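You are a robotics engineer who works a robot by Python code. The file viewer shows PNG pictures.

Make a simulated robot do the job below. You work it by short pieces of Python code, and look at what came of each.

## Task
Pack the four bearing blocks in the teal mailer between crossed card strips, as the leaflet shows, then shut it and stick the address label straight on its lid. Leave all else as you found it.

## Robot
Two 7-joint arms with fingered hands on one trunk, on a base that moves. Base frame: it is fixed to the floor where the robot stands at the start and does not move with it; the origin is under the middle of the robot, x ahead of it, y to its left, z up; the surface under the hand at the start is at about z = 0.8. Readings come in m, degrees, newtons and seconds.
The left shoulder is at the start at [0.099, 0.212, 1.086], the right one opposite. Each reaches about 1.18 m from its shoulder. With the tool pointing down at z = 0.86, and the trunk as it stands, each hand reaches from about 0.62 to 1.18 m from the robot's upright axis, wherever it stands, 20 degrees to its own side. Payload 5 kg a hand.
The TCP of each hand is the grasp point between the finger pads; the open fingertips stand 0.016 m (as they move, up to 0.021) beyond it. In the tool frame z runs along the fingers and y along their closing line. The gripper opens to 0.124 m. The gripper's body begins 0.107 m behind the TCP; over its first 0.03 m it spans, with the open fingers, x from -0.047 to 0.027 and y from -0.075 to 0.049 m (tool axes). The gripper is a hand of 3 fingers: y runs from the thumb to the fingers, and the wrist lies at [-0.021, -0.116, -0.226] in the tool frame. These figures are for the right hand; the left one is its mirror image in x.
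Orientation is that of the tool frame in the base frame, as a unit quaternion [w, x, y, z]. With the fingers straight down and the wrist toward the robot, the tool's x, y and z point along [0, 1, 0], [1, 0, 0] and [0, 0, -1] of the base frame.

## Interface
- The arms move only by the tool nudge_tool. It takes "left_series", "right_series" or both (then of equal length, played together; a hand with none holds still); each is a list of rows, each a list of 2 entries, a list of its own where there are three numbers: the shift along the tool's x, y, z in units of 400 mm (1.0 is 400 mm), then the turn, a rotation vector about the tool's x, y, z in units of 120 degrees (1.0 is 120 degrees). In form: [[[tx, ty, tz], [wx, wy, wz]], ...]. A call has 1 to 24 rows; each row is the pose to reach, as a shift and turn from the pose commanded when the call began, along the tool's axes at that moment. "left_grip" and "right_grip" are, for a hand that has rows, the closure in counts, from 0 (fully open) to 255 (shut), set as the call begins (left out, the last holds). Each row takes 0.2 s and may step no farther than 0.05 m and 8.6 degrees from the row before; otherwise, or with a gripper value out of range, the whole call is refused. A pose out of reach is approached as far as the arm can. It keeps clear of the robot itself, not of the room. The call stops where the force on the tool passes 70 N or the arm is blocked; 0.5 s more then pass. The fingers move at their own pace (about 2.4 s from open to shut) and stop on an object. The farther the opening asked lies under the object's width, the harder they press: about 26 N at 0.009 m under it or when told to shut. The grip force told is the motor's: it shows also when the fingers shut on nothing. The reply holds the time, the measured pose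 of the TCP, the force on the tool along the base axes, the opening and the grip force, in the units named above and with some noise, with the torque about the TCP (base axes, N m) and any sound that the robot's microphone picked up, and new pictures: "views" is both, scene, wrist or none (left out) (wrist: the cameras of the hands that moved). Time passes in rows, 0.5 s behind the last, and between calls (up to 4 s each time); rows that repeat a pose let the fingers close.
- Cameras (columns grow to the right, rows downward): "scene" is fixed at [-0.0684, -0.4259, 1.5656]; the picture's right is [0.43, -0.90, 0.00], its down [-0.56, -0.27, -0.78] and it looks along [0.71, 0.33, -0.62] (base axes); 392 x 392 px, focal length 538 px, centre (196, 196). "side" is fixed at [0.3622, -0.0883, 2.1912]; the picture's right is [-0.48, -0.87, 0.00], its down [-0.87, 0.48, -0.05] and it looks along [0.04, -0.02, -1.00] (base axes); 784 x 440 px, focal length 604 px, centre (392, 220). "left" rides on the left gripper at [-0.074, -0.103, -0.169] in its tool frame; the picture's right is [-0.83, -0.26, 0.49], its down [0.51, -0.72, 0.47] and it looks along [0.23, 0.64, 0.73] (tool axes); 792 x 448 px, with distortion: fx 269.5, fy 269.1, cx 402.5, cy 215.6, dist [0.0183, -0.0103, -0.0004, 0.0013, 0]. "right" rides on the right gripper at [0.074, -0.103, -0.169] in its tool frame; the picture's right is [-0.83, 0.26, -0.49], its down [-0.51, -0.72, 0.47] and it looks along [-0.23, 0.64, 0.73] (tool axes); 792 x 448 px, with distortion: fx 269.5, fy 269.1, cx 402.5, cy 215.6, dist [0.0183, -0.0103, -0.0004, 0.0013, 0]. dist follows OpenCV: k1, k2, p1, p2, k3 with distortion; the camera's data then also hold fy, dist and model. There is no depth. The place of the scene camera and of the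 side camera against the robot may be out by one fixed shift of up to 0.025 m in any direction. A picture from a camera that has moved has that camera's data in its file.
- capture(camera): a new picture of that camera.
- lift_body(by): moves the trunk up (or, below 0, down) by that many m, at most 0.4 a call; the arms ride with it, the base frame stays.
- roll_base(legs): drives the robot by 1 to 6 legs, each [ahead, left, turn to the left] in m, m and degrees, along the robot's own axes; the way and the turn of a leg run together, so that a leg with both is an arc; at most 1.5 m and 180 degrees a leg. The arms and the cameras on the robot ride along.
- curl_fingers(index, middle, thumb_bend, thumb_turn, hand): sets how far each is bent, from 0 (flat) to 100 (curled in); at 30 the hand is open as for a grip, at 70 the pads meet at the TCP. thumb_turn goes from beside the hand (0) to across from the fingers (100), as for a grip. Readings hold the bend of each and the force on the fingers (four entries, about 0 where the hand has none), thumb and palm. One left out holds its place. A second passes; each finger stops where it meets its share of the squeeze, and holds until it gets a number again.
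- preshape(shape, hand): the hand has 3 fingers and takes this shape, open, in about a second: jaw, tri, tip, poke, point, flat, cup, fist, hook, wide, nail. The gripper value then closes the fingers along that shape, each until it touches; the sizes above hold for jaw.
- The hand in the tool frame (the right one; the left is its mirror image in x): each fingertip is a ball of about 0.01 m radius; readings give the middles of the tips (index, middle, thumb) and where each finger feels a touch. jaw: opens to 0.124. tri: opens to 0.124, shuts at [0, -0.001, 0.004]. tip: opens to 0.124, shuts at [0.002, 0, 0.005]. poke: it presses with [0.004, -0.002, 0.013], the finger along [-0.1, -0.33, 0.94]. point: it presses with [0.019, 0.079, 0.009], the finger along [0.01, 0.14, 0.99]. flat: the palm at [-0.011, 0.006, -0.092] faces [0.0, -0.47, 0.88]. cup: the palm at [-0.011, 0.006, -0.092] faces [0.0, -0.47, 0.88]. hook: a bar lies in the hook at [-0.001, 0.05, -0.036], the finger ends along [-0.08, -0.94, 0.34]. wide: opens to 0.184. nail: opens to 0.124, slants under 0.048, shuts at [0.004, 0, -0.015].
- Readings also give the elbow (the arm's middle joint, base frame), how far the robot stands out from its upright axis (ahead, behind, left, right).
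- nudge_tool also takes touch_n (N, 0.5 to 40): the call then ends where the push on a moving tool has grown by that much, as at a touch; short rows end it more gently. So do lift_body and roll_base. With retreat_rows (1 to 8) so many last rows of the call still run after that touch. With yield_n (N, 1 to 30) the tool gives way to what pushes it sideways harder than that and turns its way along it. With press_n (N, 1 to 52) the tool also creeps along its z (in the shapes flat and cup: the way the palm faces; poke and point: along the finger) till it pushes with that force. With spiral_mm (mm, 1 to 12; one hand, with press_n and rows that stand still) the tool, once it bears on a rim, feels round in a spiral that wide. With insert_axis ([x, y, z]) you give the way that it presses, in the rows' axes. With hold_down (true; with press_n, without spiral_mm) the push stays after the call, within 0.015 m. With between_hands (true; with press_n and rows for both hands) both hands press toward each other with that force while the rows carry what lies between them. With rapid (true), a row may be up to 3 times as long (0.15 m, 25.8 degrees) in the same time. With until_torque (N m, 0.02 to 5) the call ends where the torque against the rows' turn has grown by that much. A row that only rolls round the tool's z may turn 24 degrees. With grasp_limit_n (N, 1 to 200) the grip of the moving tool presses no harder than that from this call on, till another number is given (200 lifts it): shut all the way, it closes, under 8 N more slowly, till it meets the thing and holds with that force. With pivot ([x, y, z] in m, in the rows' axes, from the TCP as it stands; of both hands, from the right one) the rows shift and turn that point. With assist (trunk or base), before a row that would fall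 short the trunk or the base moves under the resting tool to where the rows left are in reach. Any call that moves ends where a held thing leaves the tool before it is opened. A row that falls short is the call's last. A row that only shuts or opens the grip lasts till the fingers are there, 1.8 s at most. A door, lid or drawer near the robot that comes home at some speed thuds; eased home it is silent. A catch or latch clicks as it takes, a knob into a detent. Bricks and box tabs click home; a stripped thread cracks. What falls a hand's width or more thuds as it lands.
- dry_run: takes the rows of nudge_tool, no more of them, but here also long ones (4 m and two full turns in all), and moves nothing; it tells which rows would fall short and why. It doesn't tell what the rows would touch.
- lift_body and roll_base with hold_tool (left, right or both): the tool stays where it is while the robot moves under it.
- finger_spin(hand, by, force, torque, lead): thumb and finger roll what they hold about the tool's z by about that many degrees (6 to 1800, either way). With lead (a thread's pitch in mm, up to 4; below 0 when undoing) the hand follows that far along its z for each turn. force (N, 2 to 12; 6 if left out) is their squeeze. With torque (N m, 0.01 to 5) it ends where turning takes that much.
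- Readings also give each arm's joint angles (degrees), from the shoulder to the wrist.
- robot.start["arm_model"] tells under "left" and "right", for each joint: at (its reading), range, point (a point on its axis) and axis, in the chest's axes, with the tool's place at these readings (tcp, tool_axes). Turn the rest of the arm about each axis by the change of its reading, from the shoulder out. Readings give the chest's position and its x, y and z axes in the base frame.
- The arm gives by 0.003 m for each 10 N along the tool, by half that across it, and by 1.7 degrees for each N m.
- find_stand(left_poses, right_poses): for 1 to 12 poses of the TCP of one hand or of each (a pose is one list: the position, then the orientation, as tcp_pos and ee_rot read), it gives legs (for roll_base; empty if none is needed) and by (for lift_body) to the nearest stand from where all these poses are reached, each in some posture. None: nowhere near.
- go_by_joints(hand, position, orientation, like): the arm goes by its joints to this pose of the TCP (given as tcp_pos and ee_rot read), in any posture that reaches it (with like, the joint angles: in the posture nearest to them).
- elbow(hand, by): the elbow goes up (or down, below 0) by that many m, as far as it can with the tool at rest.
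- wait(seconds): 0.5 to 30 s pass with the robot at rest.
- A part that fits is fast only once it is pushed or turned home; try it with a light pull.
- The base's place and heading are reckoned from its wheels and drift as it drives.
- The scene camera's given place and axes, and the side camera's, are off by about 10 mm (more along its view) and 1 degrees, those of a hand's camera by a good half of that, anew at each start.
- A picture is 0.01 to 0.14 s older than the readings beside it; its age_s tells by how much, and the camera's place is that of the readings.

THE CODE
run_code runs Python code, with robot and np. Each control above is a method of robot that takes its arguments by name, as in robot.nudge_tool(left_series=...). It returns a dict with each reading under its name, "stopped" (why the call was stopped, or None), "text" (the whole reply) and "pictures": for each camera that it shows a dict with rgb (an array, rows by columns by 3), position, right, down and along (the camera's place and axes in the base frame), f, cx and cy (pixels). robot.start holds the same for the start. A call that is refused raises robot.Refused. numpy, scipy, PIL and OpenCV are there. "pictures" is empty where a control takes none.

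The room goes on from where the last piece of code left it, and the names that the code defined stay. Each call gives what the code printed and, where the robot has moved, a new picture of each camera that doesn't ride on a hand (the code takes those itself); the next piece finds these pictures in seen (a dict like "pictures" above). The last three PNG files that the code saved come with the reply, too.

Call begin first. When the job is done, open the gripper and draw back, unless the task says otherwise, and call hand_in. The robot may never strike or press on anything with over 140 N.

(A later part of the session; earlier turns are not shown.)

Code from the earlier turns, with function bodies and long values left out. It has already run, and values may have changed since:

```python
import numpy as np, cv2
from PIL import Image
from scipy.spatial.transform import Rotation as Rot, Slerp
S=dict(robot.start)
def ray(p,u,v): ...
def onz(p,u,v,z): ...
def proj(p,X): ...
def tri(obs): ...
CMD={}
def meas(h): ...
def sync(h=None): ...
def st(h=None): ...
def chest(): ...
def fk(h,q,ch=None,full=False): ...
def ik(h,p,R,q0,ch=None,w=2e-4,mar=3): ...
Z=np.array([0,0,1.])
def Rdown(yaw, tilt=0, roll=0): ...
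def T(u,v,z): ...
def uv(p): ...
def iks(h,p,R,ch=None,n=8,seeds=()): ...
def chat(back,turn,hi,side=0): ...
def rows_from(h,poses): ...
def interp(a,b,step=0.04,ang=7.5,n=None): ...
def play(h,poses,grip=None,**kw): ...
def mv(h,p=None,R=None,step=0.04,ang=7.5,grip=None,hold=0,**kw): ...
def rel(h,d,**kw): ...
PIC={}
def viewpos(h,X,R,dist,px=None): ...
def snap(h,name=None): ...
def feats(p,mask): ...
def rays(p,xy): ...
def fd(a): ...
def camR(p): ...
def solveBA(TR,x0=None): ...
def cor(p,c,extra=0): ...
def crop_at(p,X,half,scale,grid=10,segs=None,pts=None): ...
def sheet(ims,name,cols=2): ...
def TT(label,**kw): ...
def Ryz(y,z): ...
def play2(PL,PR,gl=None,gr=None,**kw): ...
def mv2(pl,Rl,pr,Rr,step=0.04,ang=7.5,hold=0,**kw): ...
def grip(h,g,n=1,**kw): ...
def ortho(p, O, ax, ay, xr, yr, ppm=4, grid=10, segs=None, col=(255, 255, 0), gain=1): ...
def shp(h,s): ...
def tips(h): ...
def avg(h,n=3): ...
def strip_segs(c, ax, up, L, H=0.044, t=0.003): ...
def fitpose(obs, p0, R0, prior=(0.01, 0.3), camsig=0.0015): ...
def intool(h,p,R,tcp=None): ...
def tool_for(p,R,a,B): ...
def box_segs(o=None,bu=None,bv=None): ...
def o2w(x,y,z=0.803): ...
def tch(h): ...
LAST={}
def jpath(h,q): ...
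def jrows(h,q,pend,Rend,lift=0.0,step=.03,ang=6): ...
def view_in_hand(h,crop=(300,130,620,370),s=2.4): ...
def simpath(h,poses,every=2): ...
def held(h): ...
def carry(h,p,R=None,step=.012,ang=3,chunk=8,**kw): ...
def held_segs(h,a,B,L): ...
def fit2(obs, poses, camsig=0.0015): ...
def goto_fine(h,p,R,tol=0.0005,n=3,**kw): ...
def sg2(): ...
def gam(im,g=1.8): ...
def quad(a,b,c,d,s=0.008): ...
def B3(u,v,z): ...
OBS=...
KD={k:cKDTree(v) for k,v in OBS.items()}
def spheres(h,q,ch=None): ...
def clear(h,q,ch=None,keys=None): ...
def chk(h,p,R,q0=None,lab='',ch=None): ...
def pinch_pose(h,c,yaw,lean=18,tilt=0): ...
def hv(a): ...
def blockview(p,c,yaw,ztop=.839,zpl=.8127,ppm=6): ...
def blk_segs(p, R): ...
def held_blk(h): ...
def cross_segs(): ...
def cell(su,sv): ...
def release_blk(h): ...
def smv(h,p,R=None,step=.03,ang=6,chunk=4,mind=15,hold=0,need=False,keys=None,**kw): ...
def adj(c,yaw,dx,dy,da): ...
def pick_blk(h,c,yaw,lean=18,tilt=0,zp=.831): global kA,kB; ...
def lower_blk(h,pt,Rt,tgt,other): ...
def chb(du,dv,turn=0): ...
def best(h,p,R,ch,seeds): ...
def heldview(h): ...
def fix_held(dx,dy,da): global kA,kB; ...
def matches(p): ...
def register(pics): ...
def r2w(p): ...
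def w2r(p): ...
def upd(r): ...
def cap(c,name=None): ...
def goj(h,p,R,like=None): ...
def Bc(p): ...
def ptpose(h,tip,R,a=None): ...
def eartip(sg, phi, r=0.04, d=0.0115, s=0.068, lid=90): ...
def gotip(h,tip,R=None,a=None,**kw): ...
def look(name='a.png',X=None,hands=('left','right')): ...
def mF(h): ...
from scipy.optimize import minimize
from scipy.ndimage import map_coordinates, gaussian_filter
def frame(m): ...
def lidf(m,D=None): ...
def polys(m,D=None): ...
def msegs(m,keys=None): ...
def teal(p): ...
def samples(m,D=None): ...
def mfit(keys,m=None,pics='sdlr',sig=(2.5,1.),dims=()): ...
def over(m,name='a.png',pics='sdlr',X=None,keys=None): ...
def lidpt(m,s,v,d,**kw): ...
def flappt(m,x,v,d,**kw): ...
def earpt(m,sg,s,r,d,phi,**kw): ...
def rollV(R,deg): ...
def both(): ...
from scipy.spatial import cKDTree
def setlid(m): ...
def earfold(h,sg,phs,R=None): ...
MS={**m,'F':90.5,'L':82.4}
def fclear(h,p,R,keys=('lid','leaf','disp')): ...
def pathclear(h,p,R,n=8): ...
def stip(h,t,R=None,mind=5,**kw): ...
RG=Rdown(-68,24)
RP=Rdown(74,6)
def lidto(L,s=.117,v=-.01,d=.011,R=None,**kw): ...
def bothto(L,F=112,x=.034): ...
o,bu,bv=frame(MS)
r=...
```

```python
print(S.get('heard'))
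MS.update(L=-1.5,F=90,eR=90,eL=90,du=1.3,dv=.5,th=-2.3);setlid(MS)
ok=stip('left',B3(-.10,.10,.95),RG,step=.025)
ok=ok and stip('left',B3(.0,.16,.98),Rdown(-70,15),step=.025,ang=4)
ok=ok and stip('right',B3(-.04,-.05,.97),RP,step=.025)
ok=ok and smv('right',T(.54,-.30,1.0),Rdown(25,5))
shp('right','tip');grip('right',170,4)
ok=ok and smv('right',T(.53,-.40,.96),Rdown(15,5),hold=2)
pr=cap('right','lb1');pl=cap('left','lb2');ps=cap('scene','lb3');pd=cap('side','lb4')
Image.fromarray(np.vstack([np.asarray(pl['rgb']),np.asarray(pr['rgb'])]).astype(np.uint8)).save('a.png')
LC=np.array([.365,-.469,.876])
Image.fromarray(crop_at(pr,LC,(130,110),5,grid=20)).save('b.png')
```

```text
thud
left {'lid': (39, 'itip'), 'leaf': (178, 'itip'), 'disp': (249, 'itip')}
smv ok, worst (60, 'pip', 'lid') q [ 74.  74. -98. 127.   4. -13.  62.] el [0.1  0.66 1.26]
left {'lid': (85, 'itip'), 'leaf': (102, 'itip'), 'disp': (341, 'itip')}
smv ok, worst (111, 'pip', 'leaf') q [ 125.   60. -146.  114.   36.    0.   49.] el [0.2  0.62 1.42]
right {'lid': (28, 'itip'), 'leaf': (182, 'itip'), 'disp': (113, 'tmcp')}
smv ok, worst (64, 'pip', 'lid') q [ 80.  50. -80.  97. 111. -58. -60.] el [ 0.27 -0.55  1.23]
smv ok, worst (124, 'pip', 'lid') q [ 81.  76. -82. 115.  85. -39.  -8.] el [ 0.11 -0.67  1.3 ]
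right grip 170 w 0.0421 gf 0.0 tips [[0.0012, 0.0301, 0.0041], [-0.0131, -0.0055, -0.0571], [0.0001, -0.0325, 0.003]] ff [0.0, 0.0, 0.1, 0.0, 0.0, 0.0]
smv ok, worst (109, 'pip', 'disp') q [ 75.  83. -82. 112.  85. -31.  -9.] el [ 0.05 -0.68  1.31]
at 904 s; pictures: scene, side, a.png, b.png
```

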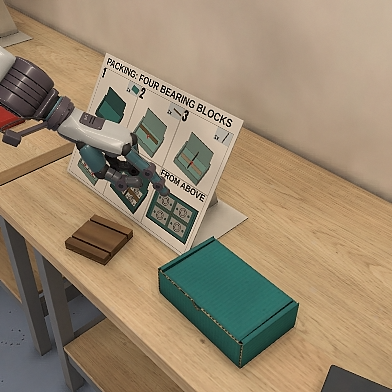

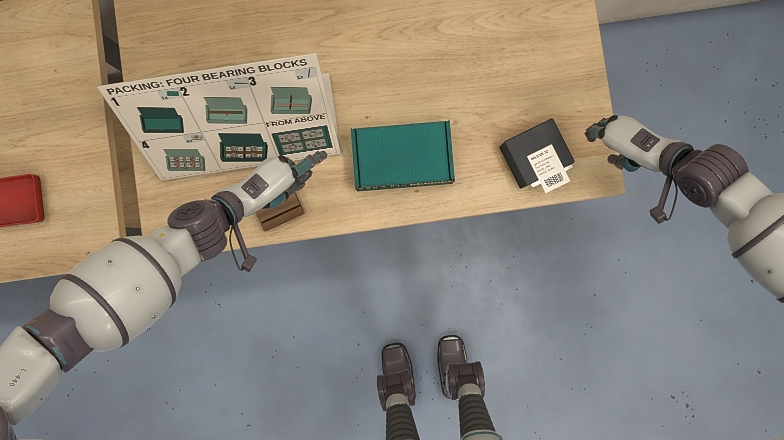

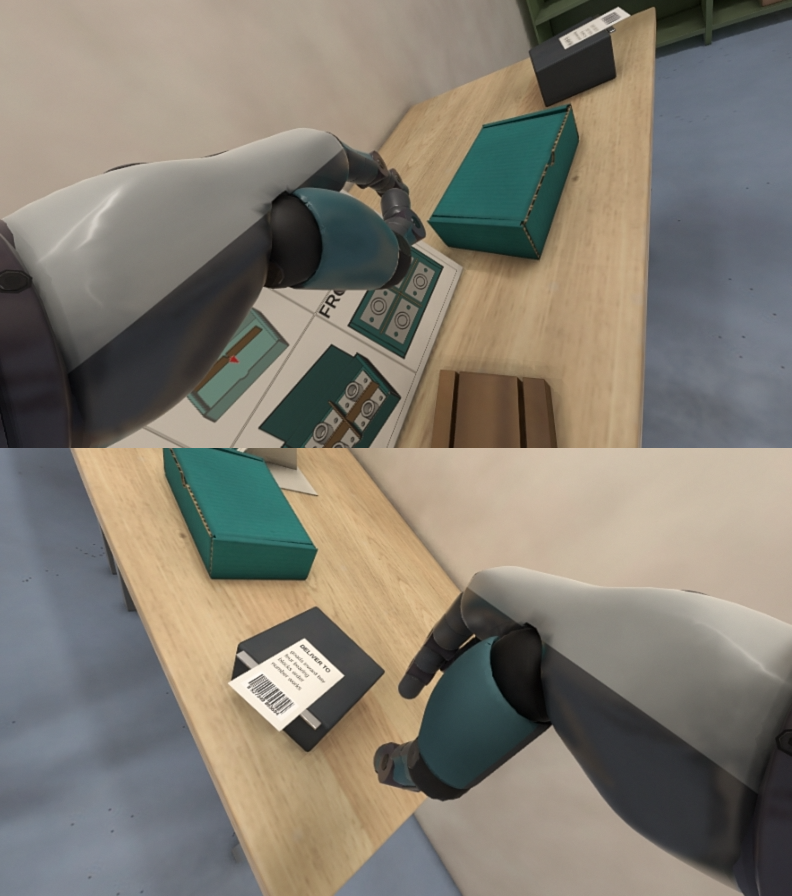

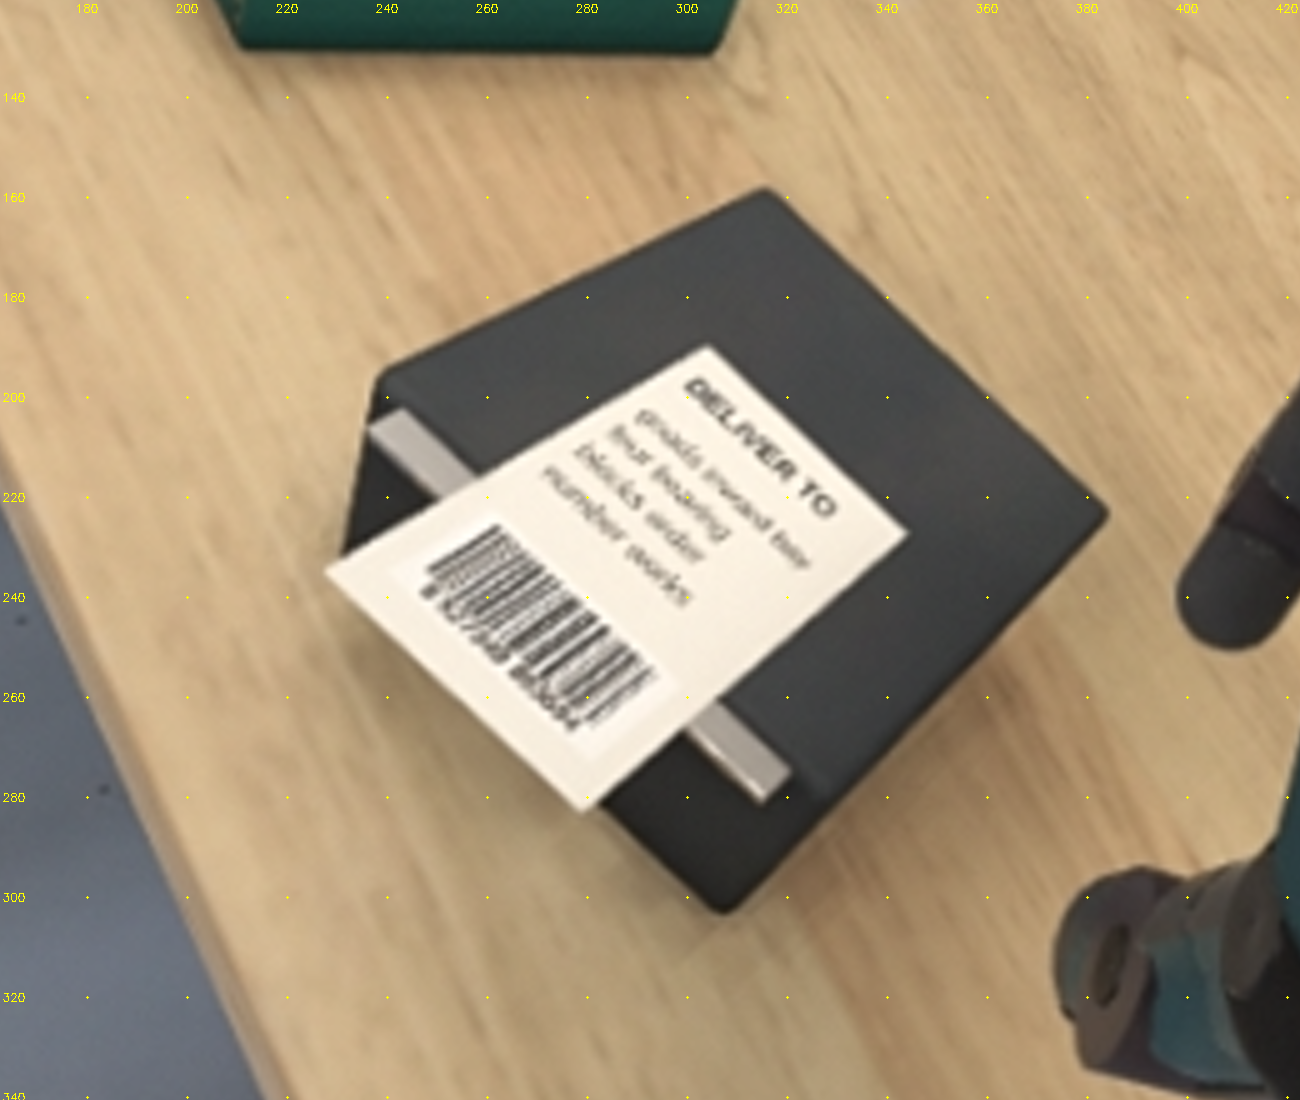

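```python
LW,LL=.060,.090
def lab_corners(c,R):  # R columns: long axis (to text top), left, normal
    return np.array([c+R@np.array([a*LL/2,b*LW/2,0]) for a,b in[(1,1),(1,-1),(-1,-1),(-1,1)]])
def white(p):
    im=np.asarray(p['rgb']).astype(float);return im.min(2)/255.
def lfit(c,R,pics,free=(0,1,2,3,4,5),sig=(2.,.8),skip=None,dims=False):
    c=np.array(c,float);Ws={k:white(PIC[k]) for k in pics};t=(np.arange(14)[:,None]+.5)/14;sc=np.ones(2)
    for s_ in sig:
        G={k:(gaussian_filter(w,s_,order=(0,1))*s_,gaussian_filter(w,s_,order=(1,0))*s_) for k,w in Ws.items()}
        def pose(x):
            d=np.zeros(6);d[list(free)]=x[:len(free)];return c+R@d[:3]/1000,R@Rot.from_rotvec(np.radians(d[3:])).as_matrix(),(sc+x[len(free):]/100 if dims else sc)
        def cost(x):
            cc,RR,s2=pose(x);Q=lab_corners(cc,RR*np.r_[s2,1]);A=np.vstack([Q[i]+t*(Q[(i+1)%4]-Q[i]) for i in range(4)]);B=np.vstack([Q[i]+(t+.01)*(Q[(i+1)%4]-Q[i]) for i in range(4)]);tot=0
            for k in pics:
                a=proj(PIC[k],A);d=proj(PIC[k],B)-a;nn=np.c_[d[:,1],-d[:,0]]/(np.linalg.norm(d,axis=1)[:,None]+1e-9);nn*=np.sign(((proj(PIC[k],cc)-a)*nn).sum(1))[:,None]
                g=map_coordinates(G[k][0],[a[:,1],a[:,0]],order=1)*nn[:,0]+map_coordinates(G[k][1],[a[:,1],a[:,0]],order=1)*nn[:,1]
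                tot-=np.clip(g,0,None).sum()
            return tot
        n=len(free)+2*dims;r=minimize(cost,np.zeros(n),method='Nelder-Mead',options=dict(initial_simplex=np.vstack([np.zeros(n),np.eye(n)*s_]),xatol=.02,fatol=.002,maxfev=2500));c,R,sc=pose(r.x)
    print('label c',c.round(4),'heading %.1f pitch %.1f roll %.1f'%(np.degrees(np.arctan2(R[1,0],R[0,0])),np.degrees(np.arcsin(R[2,0])),np.degrees(np.arcsin(R[2,1]))),'size',(sc*[LL,LW]*1000).round(1),round(r.fun,2));return c,R
def Rz(d): return Rot.from_euler('z',d,degrees=True).as_matrix()
def lsegs(c,R): Q=lab_corners(c,R);return [(Q[i],Q[(i+1)%4]) for i in range(4)]
for px in[(304,189.5),(344.2,227.2),(278.8,283.2),(227.3,234.6),(235.8,206.2),(243.2,202.2),(315,281),(320.7,274.8)]: print(px,onz(PIC['lb1'],*px,.876))
c0,R0=lfit([.365,-.469,.876],Rz(-2.3),['lb1','lb2','lb4'],free=(0,1,2,5))
lfit(c0,R0,['lb1','lb2','lb4'],dims=True)
lfit(c0,R0,['lb1'],free=(0,1,2,5))
sheet([crop_at(PIC['lb1'],c0,(80,80),5,grid=0,segs=lsegs(c0,R0)),crop_at(PIC['lb2'],c0,(50,50),8,grid=0,segs=lsegs(c0,R0)),crop_at(PIC['lb4'],c0,(50,50),8,grid=0,segs=lsegs(c0,R0))],'a.png')
e=R0[:,0];near=c0-e*LL/2
for ti in(90,80,70):
    R=Rdown(-2.3,ti);q=chk('right',near+e*.005,R,[14,41,-48,84,18,74,14],lab=str(ti))
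```

```text
(304, 189.5) [ 0.4123 -0.4403  0.876 ]
(344.2, 227.2) [ 0.4101 -0.5006  0.876 ]
(278.8, 283.2) [ 0.3195 -0.4971  0.876 ]
(227.3, 234.6) [ 0.3223 -0.4373  0.876 ]
(235.8, 206.2) [ 0.3463 -0.4191  0.876 ]
(243.2, 202.2) [ 0.354  -0.4192  0.876 ]
(315, 281) [ 0.3418 -0.5181  0.876 ]
(320.7, 274.8) [ 0.35  -0.518  0.876]
label c [ 0.3655 -0.4689  0.8764] heading -2.1 pitch 0.0 roll 0.0 size [90. 60.] -28.63
label c [ 0.3655 -0.4689  0.8763] heading -2.1 pitch 0.0 roll -0.4 size [90.1 60.3] -28.74
label c [ 0.3653 -0.4691  0.8769] heading -2.1 pitch 0.0 roll 0.0 size [90. 60.] -9.99
90 right e 0.0000 [ -0.  44. -25.  92.  39.  66.  -4.] el [-0.09 -0.54  1.  ] wr [ 0.26 -0.41  0.76] {'disp': (62, 'pip')}
80 right e 0.0000 [ -5.  47. -21.  99.  42.  53.  -6.] el [-0.11 -0.55  1.02] wr [ 0.25 -0.42  0.8 ] {'disp': (59, 'pip')}
70 right e 0.0000 [-11.  46. -13. 105.  41.  38.  -5.] el [-0.14 -0.55  1.03] wr [ 0.24 -0.42  0.84] {'disp': (56, 'pip')}
at 904 s; pictures: a.png
```

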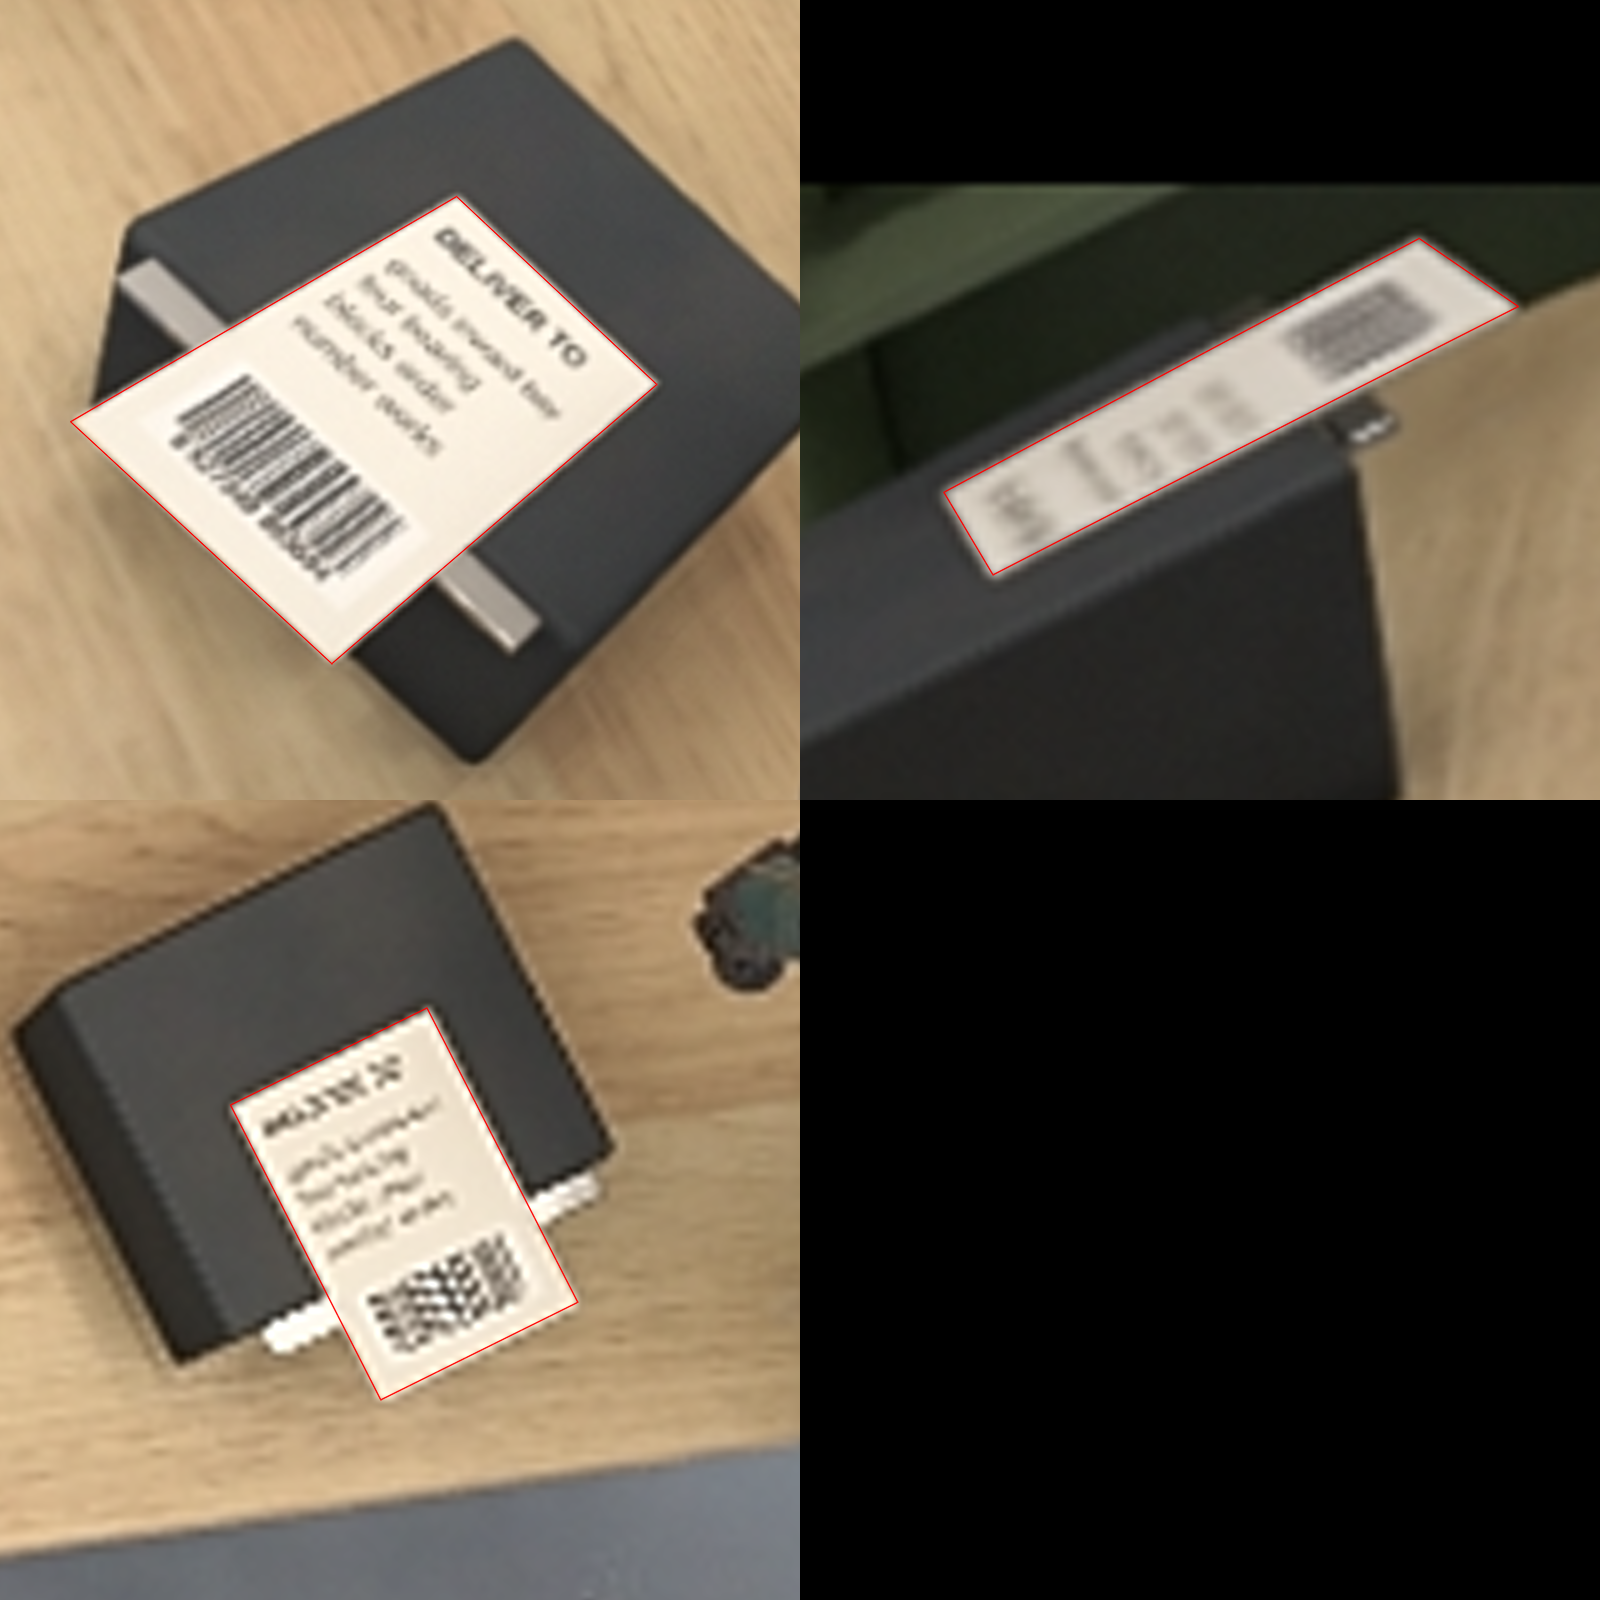

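```python
Pt=np.array([T(u,v,.8) for u in np.arange(.428,.8,.01) for v in np.arange(-.49,.6,.01)]+[T(.428,v,z) for z in np.arange(.74,.8,.01) for v in np.arange(-.49,.6,.01)])
OBS['table']=Pt;KD['table']=cKDTree(Pt)
RLv=Rdown(-2.1,90);pre=near-e*.07+Z*.07
ok=smv('right',T(.45,-.36,.99),Rdown(5,10),keys=['lid','disp','table'])
qg=chk('right',pre,RLv,[10,44,-35,92,30,66,0])
rows=jrows('right',qg,pre,RLv);q=np.array(S['right_joint angles'])
for i,(p_,R_) in enumerate(rows):
    q,e_=ik('right',p_,R_,q,w=1e-3)
    if i%3==0 or i==len(rows)-1: print(i,uv(p_).round(3),q.round(0),round(e_,4),clear('right',q,keys=['disp','table']))
print(robot.dry_run(right_series=rows_from('right',rows[:24]))['text'][:600])
```

```text
smv ok, worst (115, 'pip', 'disp') q [ 71.  92. -82. 130.  49. -27.  33.] el [-0.02 -0.69  1.35]
 right e 0.0000 [-14.  54. -19. 106.  46.  68.  -9.] el [-0.14 -0.59  1.08] wr [ 0.19 -0.44  0.83] {}
0 [ 0.457 -0.341  0.987] [ 71.  90. -83. 129.  49. -23.  32.] 0.0001 {'disp': (140, 'pip'), 'table': (215, 'pip')}
3 [ 0.476 -0.286  0.98 ] [ 69.  86. -84. 126.  46. -11.  30.] 0.0001 {'disp': (138, 'pip'), 'table': (214, 'pip')}
6 [ 0.488 -0.24   0.978] [ 47.  81. -65. 123.  37.   1.  32.] 0.0015 {'disp': (141, 'pip'), 'table': (216, 'pip')}
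9 [ 0.493 -0.208  0.978] [ 31.  75. -51. 120.  42.  11.  21.] 0.0002 {'disp': (134, 'thumb'), 'table': (200, 'thumb')}
12 [ 0.493 -0.198  0.98 ] [ 22.  71. -45. 117.  45.  23.  12.] 0.0001 {'disp': (120, 'thumb'), 'table': (164, 'wrist')}
15 [ 0.486 -0.208  0.979] [ 15.  67. -41. 114.  47.  36.   5.] 0.0001 {'disp': (109, 'thumb'), 'table': (130, 'wrist')}
18 [ 0.468 -0.245  0.971] [  7.  64. -37. 111.  50.  50.  -3.] 0.0001 {'disp': (112, 'thumb'), 'table': (119, 'wrist')}
21 [ 0.435 -0.299  0.958] [ -2.  62. -33. 108.  52.  64. -10.] 0.0 {'disp': (140, 'pip'), 'table': (132, 'flange')}
23 [ 0.4   -0.344  0.946] [ -8.  61. -30. 106.  53.  74. -15.] 0.0 {'disp': (165, 'pip'), 'table': (143, 'thumb')}
every row is in reach
right fingertips at the last pose, as now bent (base frame): [[0.261, -0.457, 0.978], [0.198, -0.47, 0.944], [0.259, -0.459, 0.916]]
at 906 s; pictures: scene, side
```

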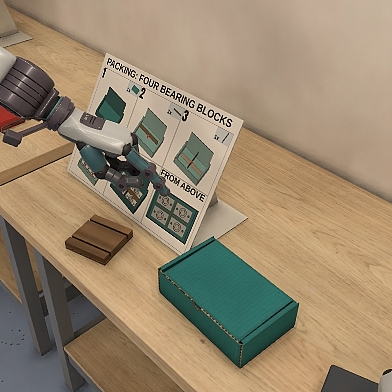

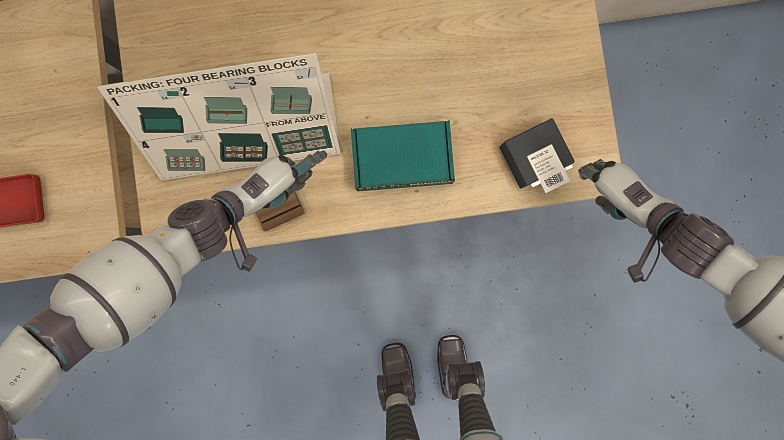

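```python
r=upd(robot.elbow(hand='right',by=-.18));print(np.round(S['right_joint angles']),uv(S['right_elbow']),r['stopped'])
qg=chk('right',pre,RLv,[0,50,-25,100,40,66,0])
rows=jrows('right',qg,pre,RLv);q=np.array(S['right_joint angles']);worst=999
for i,(p_,R_) in enumerate(rows):
    q,e_=ik('right',p_,R_,q,w=1e-3);worst=min(worst,min(v[0] for v in clear('right',q,keys=['disp','table','lid']).values()))
print(len(rows),worst,q.round(0))
if worst>50 and S['right_joint angles'][1]<88:
    for i in range(0,len(rows),6):
        r=play('right',rows[i:i+6]);print(np.round(S['right_joint angles']),uv(S['right_elbow']).round(2),clear('right',np.array(S['right_joint angles']),keys=['disp','table']))
        if r['stopped'] or np.linalg.norm(CMD['right'][0]-rows[i:i+6][-1][0])>1e-6:break
```

```text
[ 107.   93. -115.  131.   52.  -29.   30.] [-0.0224 -0.6952  1.332 ] None
 right e 0.0000 [-15.  54. -17. 107.  45.  67.  -9.] el [-0.14 -0.59  1.07] wr [ 0.19 -0.44  0.83] {}
25 102 [ 12.  70. -57. 107.  63.  85. -22.]
at 909 s; pictures: scene, side
```

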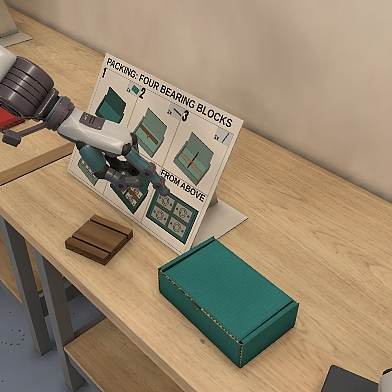

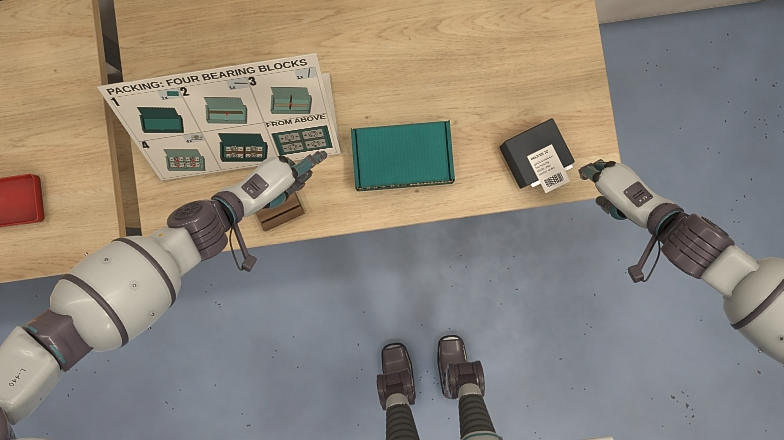

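```python
ok=smv('right',T(.58,-.24,1.0),Rdown(5,10),keys=['lid','disp','table'])
if S['right_joint angles'][1]<86:
    r=upd(robot.elbow(hand='right',by=-.2));print(np.round(S['right_joint angles']),uv(S['right_elbow']),r['stopped'])
```

```text
smv ok, worst (142, 'pip', 'disp') q [ 105.   69. -110.  121.   44.  -36.   51.] el [ 0.18 -0.64  1.34]
[ 45.  60. -37. 121.  49. -56.  24.] [ 0.1257 -0.6148  1.138 ] None
at 915 s; pictures: scene, side
```

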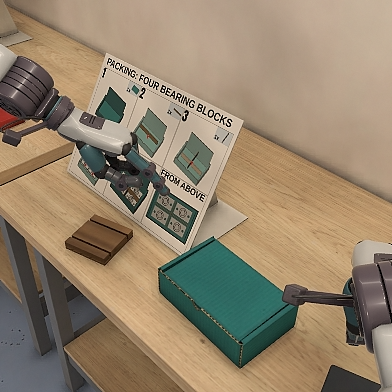

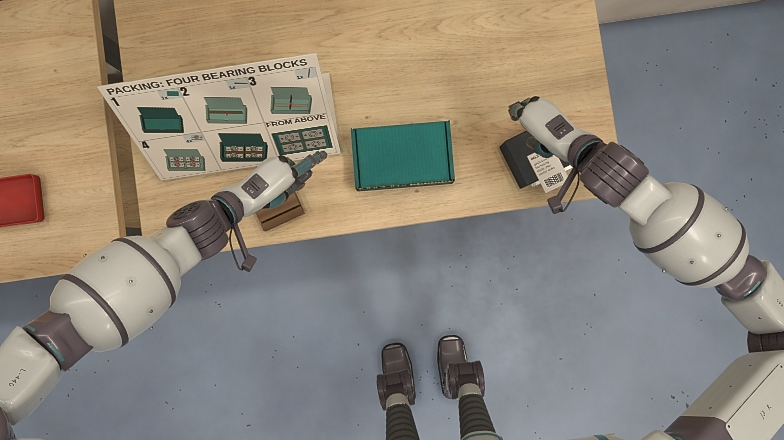

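```python
qg=chk('right',pre,RLv,[0,50,-25,100,40,66,0])
rows=jrows('right',qg,pre,RLv,lift=.02);q=np.array(S['right_joint angles']);worst=999
for i,(p_,R_) in enumerate(rows):
    q,e_=ik('right',p_,R_,q,w=1e-3);worst=min(worst,min(v[0] for v in clear('right',q,keys=['disp','table','lid']).values()))
print(len(rows),worst,q.round(0))
if worst>50:
    for i in range(0,len(rows),6):
        r=play('right',rows[i:i+6]);print(np.round(S['right_joint angles']),uv(S['right_elbow']).round(2),clear('right',np.array(S['right_joint angles']),keys=['disp','table']))
        if r['stopped'] or np.linalg.norm(CMD['right'][0]-rows[i:i+6][-1][0])>1e-6:break
st('right')
```

```text
right e 0.0000 [-15.  53. -17. 107.  45.  67.  -9.] el [-0.14 -0.59  1.07] wr [ 0.19 -0.44  0.83] {}
24 84 [-18.  42.  -6. 107.  32.  59.   2.]
[ 33.  60. -34. 119.  46. -26.  19.] [ 0.07 -0.62  1.11] {'disp': (145, 'pip'), 'table': (217, 'pip')}
[ 14.  56. -24. 116.  38.   2.  16.] [ 0.   -0.6   1.07] {'disp': (104, 'thumb'), 'table': (161, 'wrist')}
[ -4.  49. -12. 113.  34.  30.   9.] [-0.1  -0.57  1.03] {'disp': (92, 'thumb'), 'table': (116, 'wrist')}
[-18.  41.  -4. 108.  30.  58.   4.] [-0.2  -0.52  1.02] {'disp': (166, 'pip'), 'table': (145, 'thumb')}
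right p [ 0.2516 -0.4635  0.9481] y [0.006 0.004 1.   ] z [ 0.999 -0.034 -0.006] F [0.4, -0.7, 0.1] T [-0.01, -0.01, -0.02] w 0.0424 gf 0.0 
    q [-18.3, 40.7, -3.5, 107.5, 29.8, 57.8, 3.8] elb [-0.374 -0.418  1.02 ]
at 923 s; pictures: scene, side
```

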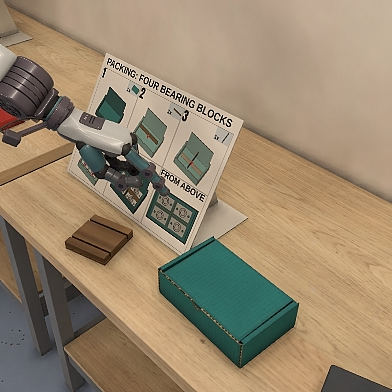

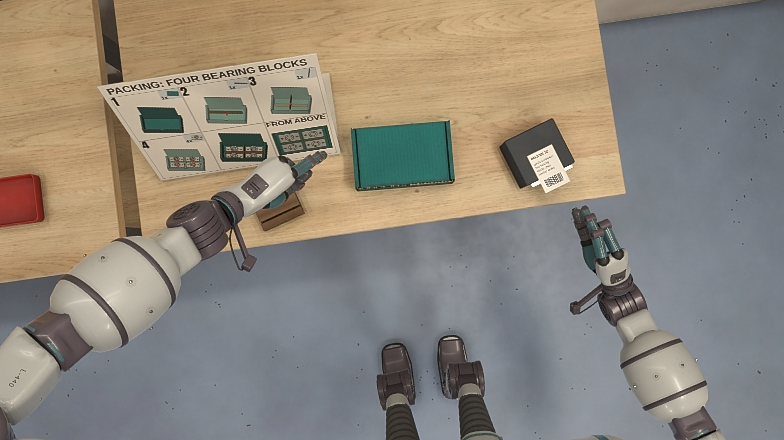

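```python
KS=['lid','disp','table']
ok=smv('right',near-e*.05,RLv,keys=KS,step=.02) and smv('right',near-e*.028,RLv,keys=KS,step=.015,hold=2,mind=10)
ok2=stip('left',B3(.0,-.06,.95),Rdown(-75,25),step=.03)
def lablook(X,name='a.png',segs=None,pts=None):
    ims=[crop_at(cap('right','r'),X,(100,100),4,grid=0,segs=segs,pts=pts),crop_at(cap('left','l'),X,(66.67,66.67) if 0 else (80,80),5,grid=0,segs=segs,pts=pts),crop_at(cap('side','d'),X,(50,50),8,grid=0,segs=segs,pts=pts),crop_at(cap('scene','s'),X,(50,50),8,grid=0,segs=segs,pts=pts)]
    sheet([(255*(i/255.)**(1/1.25)).astype(np.uint8) for i in ims],name)
lablook(near,segs=lsegs(c0,R0),pts=tips('right')[[0,2]])
print(tips('right')-near)
```

```text
smv ok, worst (89, 'thumb', 'table') q [-11.  37. -10.  96.  26.  63.   6.] el [-0.16 -0.5   0.98]
smv ok, worst (69, 'thumb', 'table') q [ -8.  36. -10.  95.  26.  62.   6.] el [-0.15 -0.5   0.97]
left {'lid': (71, 'tip'), 'leaf': (101, 'itip'), 'disp': (171, 'itip')}
smv ok, worst (88, 'pip', 'lid') q [  83.   51. -100.  114.   20.  -16.   51.] el [0.26 0.56 1.22]
[[-0.024   0.0041  0.0316]
 [-0.0857 -0.0084 -0.0038]
 [-0.0252  0.0027 -0.031 ]]
at 928 s; pictures: scene, side, a.png
```

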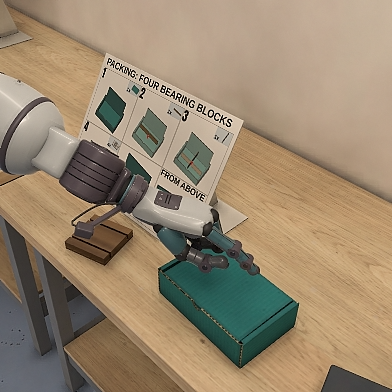

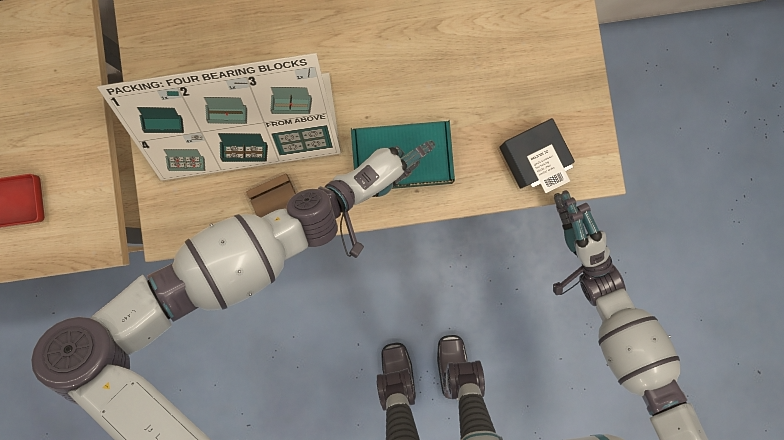

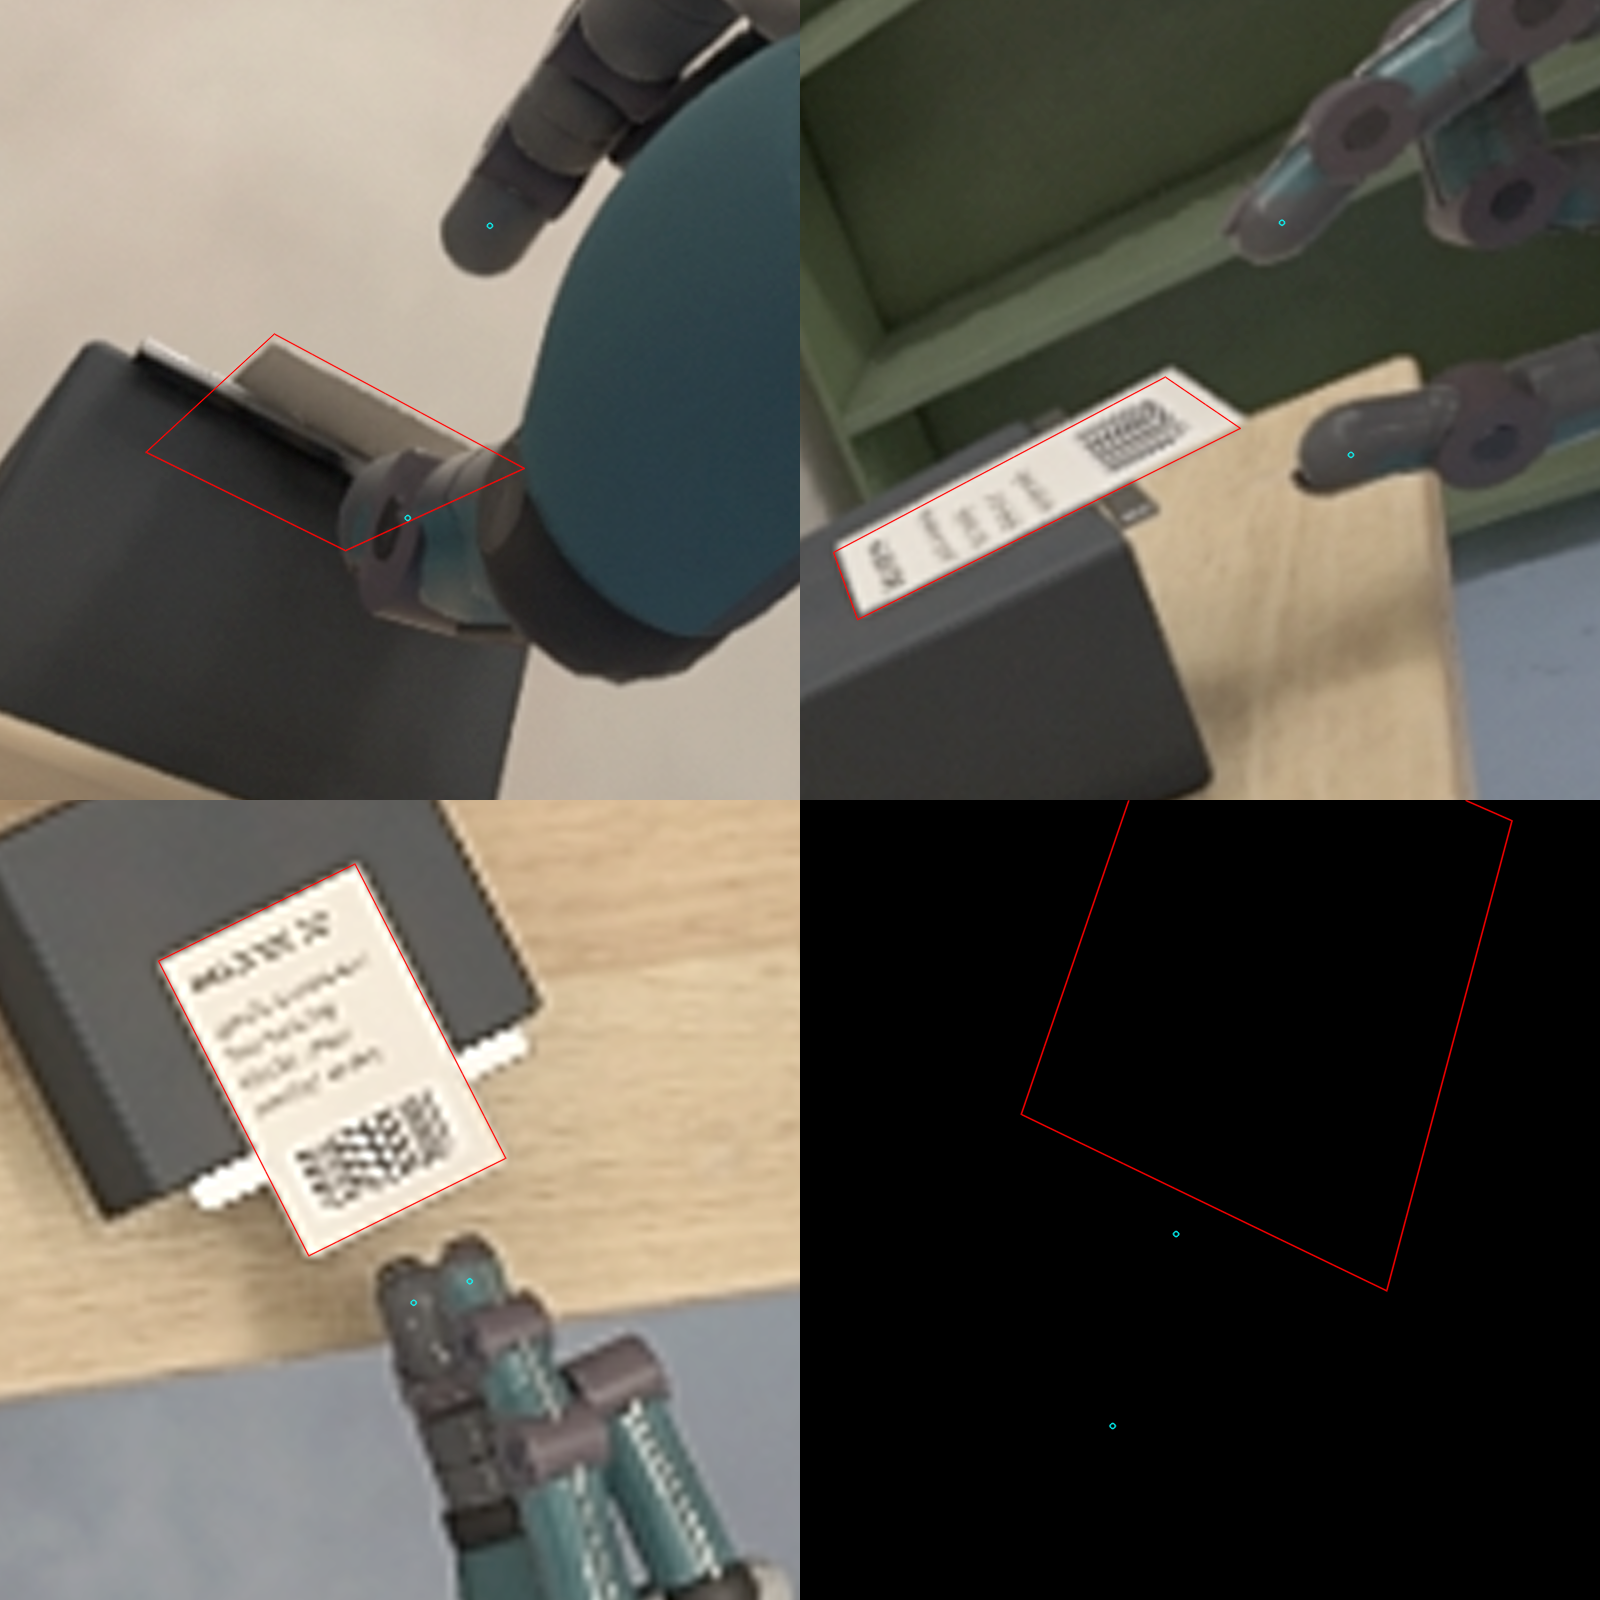

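```python
grip('right',215,5)
pg=near+e*.004+Z*.0005-R0[:,1]*.001
r=mv('right',pg,RLv,step=.005,touch_n=2.5);print(r['stopped']);tch('right')
lablook(near,segs=lsegs(c0,R0),pts=tips('right')[[0,2]])
print(tips('right')-near)
```

```text
right grip 215 w 0.0183 gf 0.0 tips [[0.0017, 0.0196, 0.0062], [-0.0131, -0.0055, -0.0571], [0.0008, -0.0209, 0.0037]] ff [0.0, 0.0, 0.0, 0.1, 0.0, 0.1]
None
right p [ 0.47   -0.3197  0.879 ] F [0.2, 0.9, -0.1] ff [0.1, 0.1, 0.0, 0.1, 0.1, 0.0] w 0.0183 touch None mean None
[[ 0.01    0.002   0.0222]
 [-0.0538 -0.0109 -0.0027]
 [ 0.0074  0.0009 -0.0183]]
at 932 s; pictures: scene, side, a.png
```

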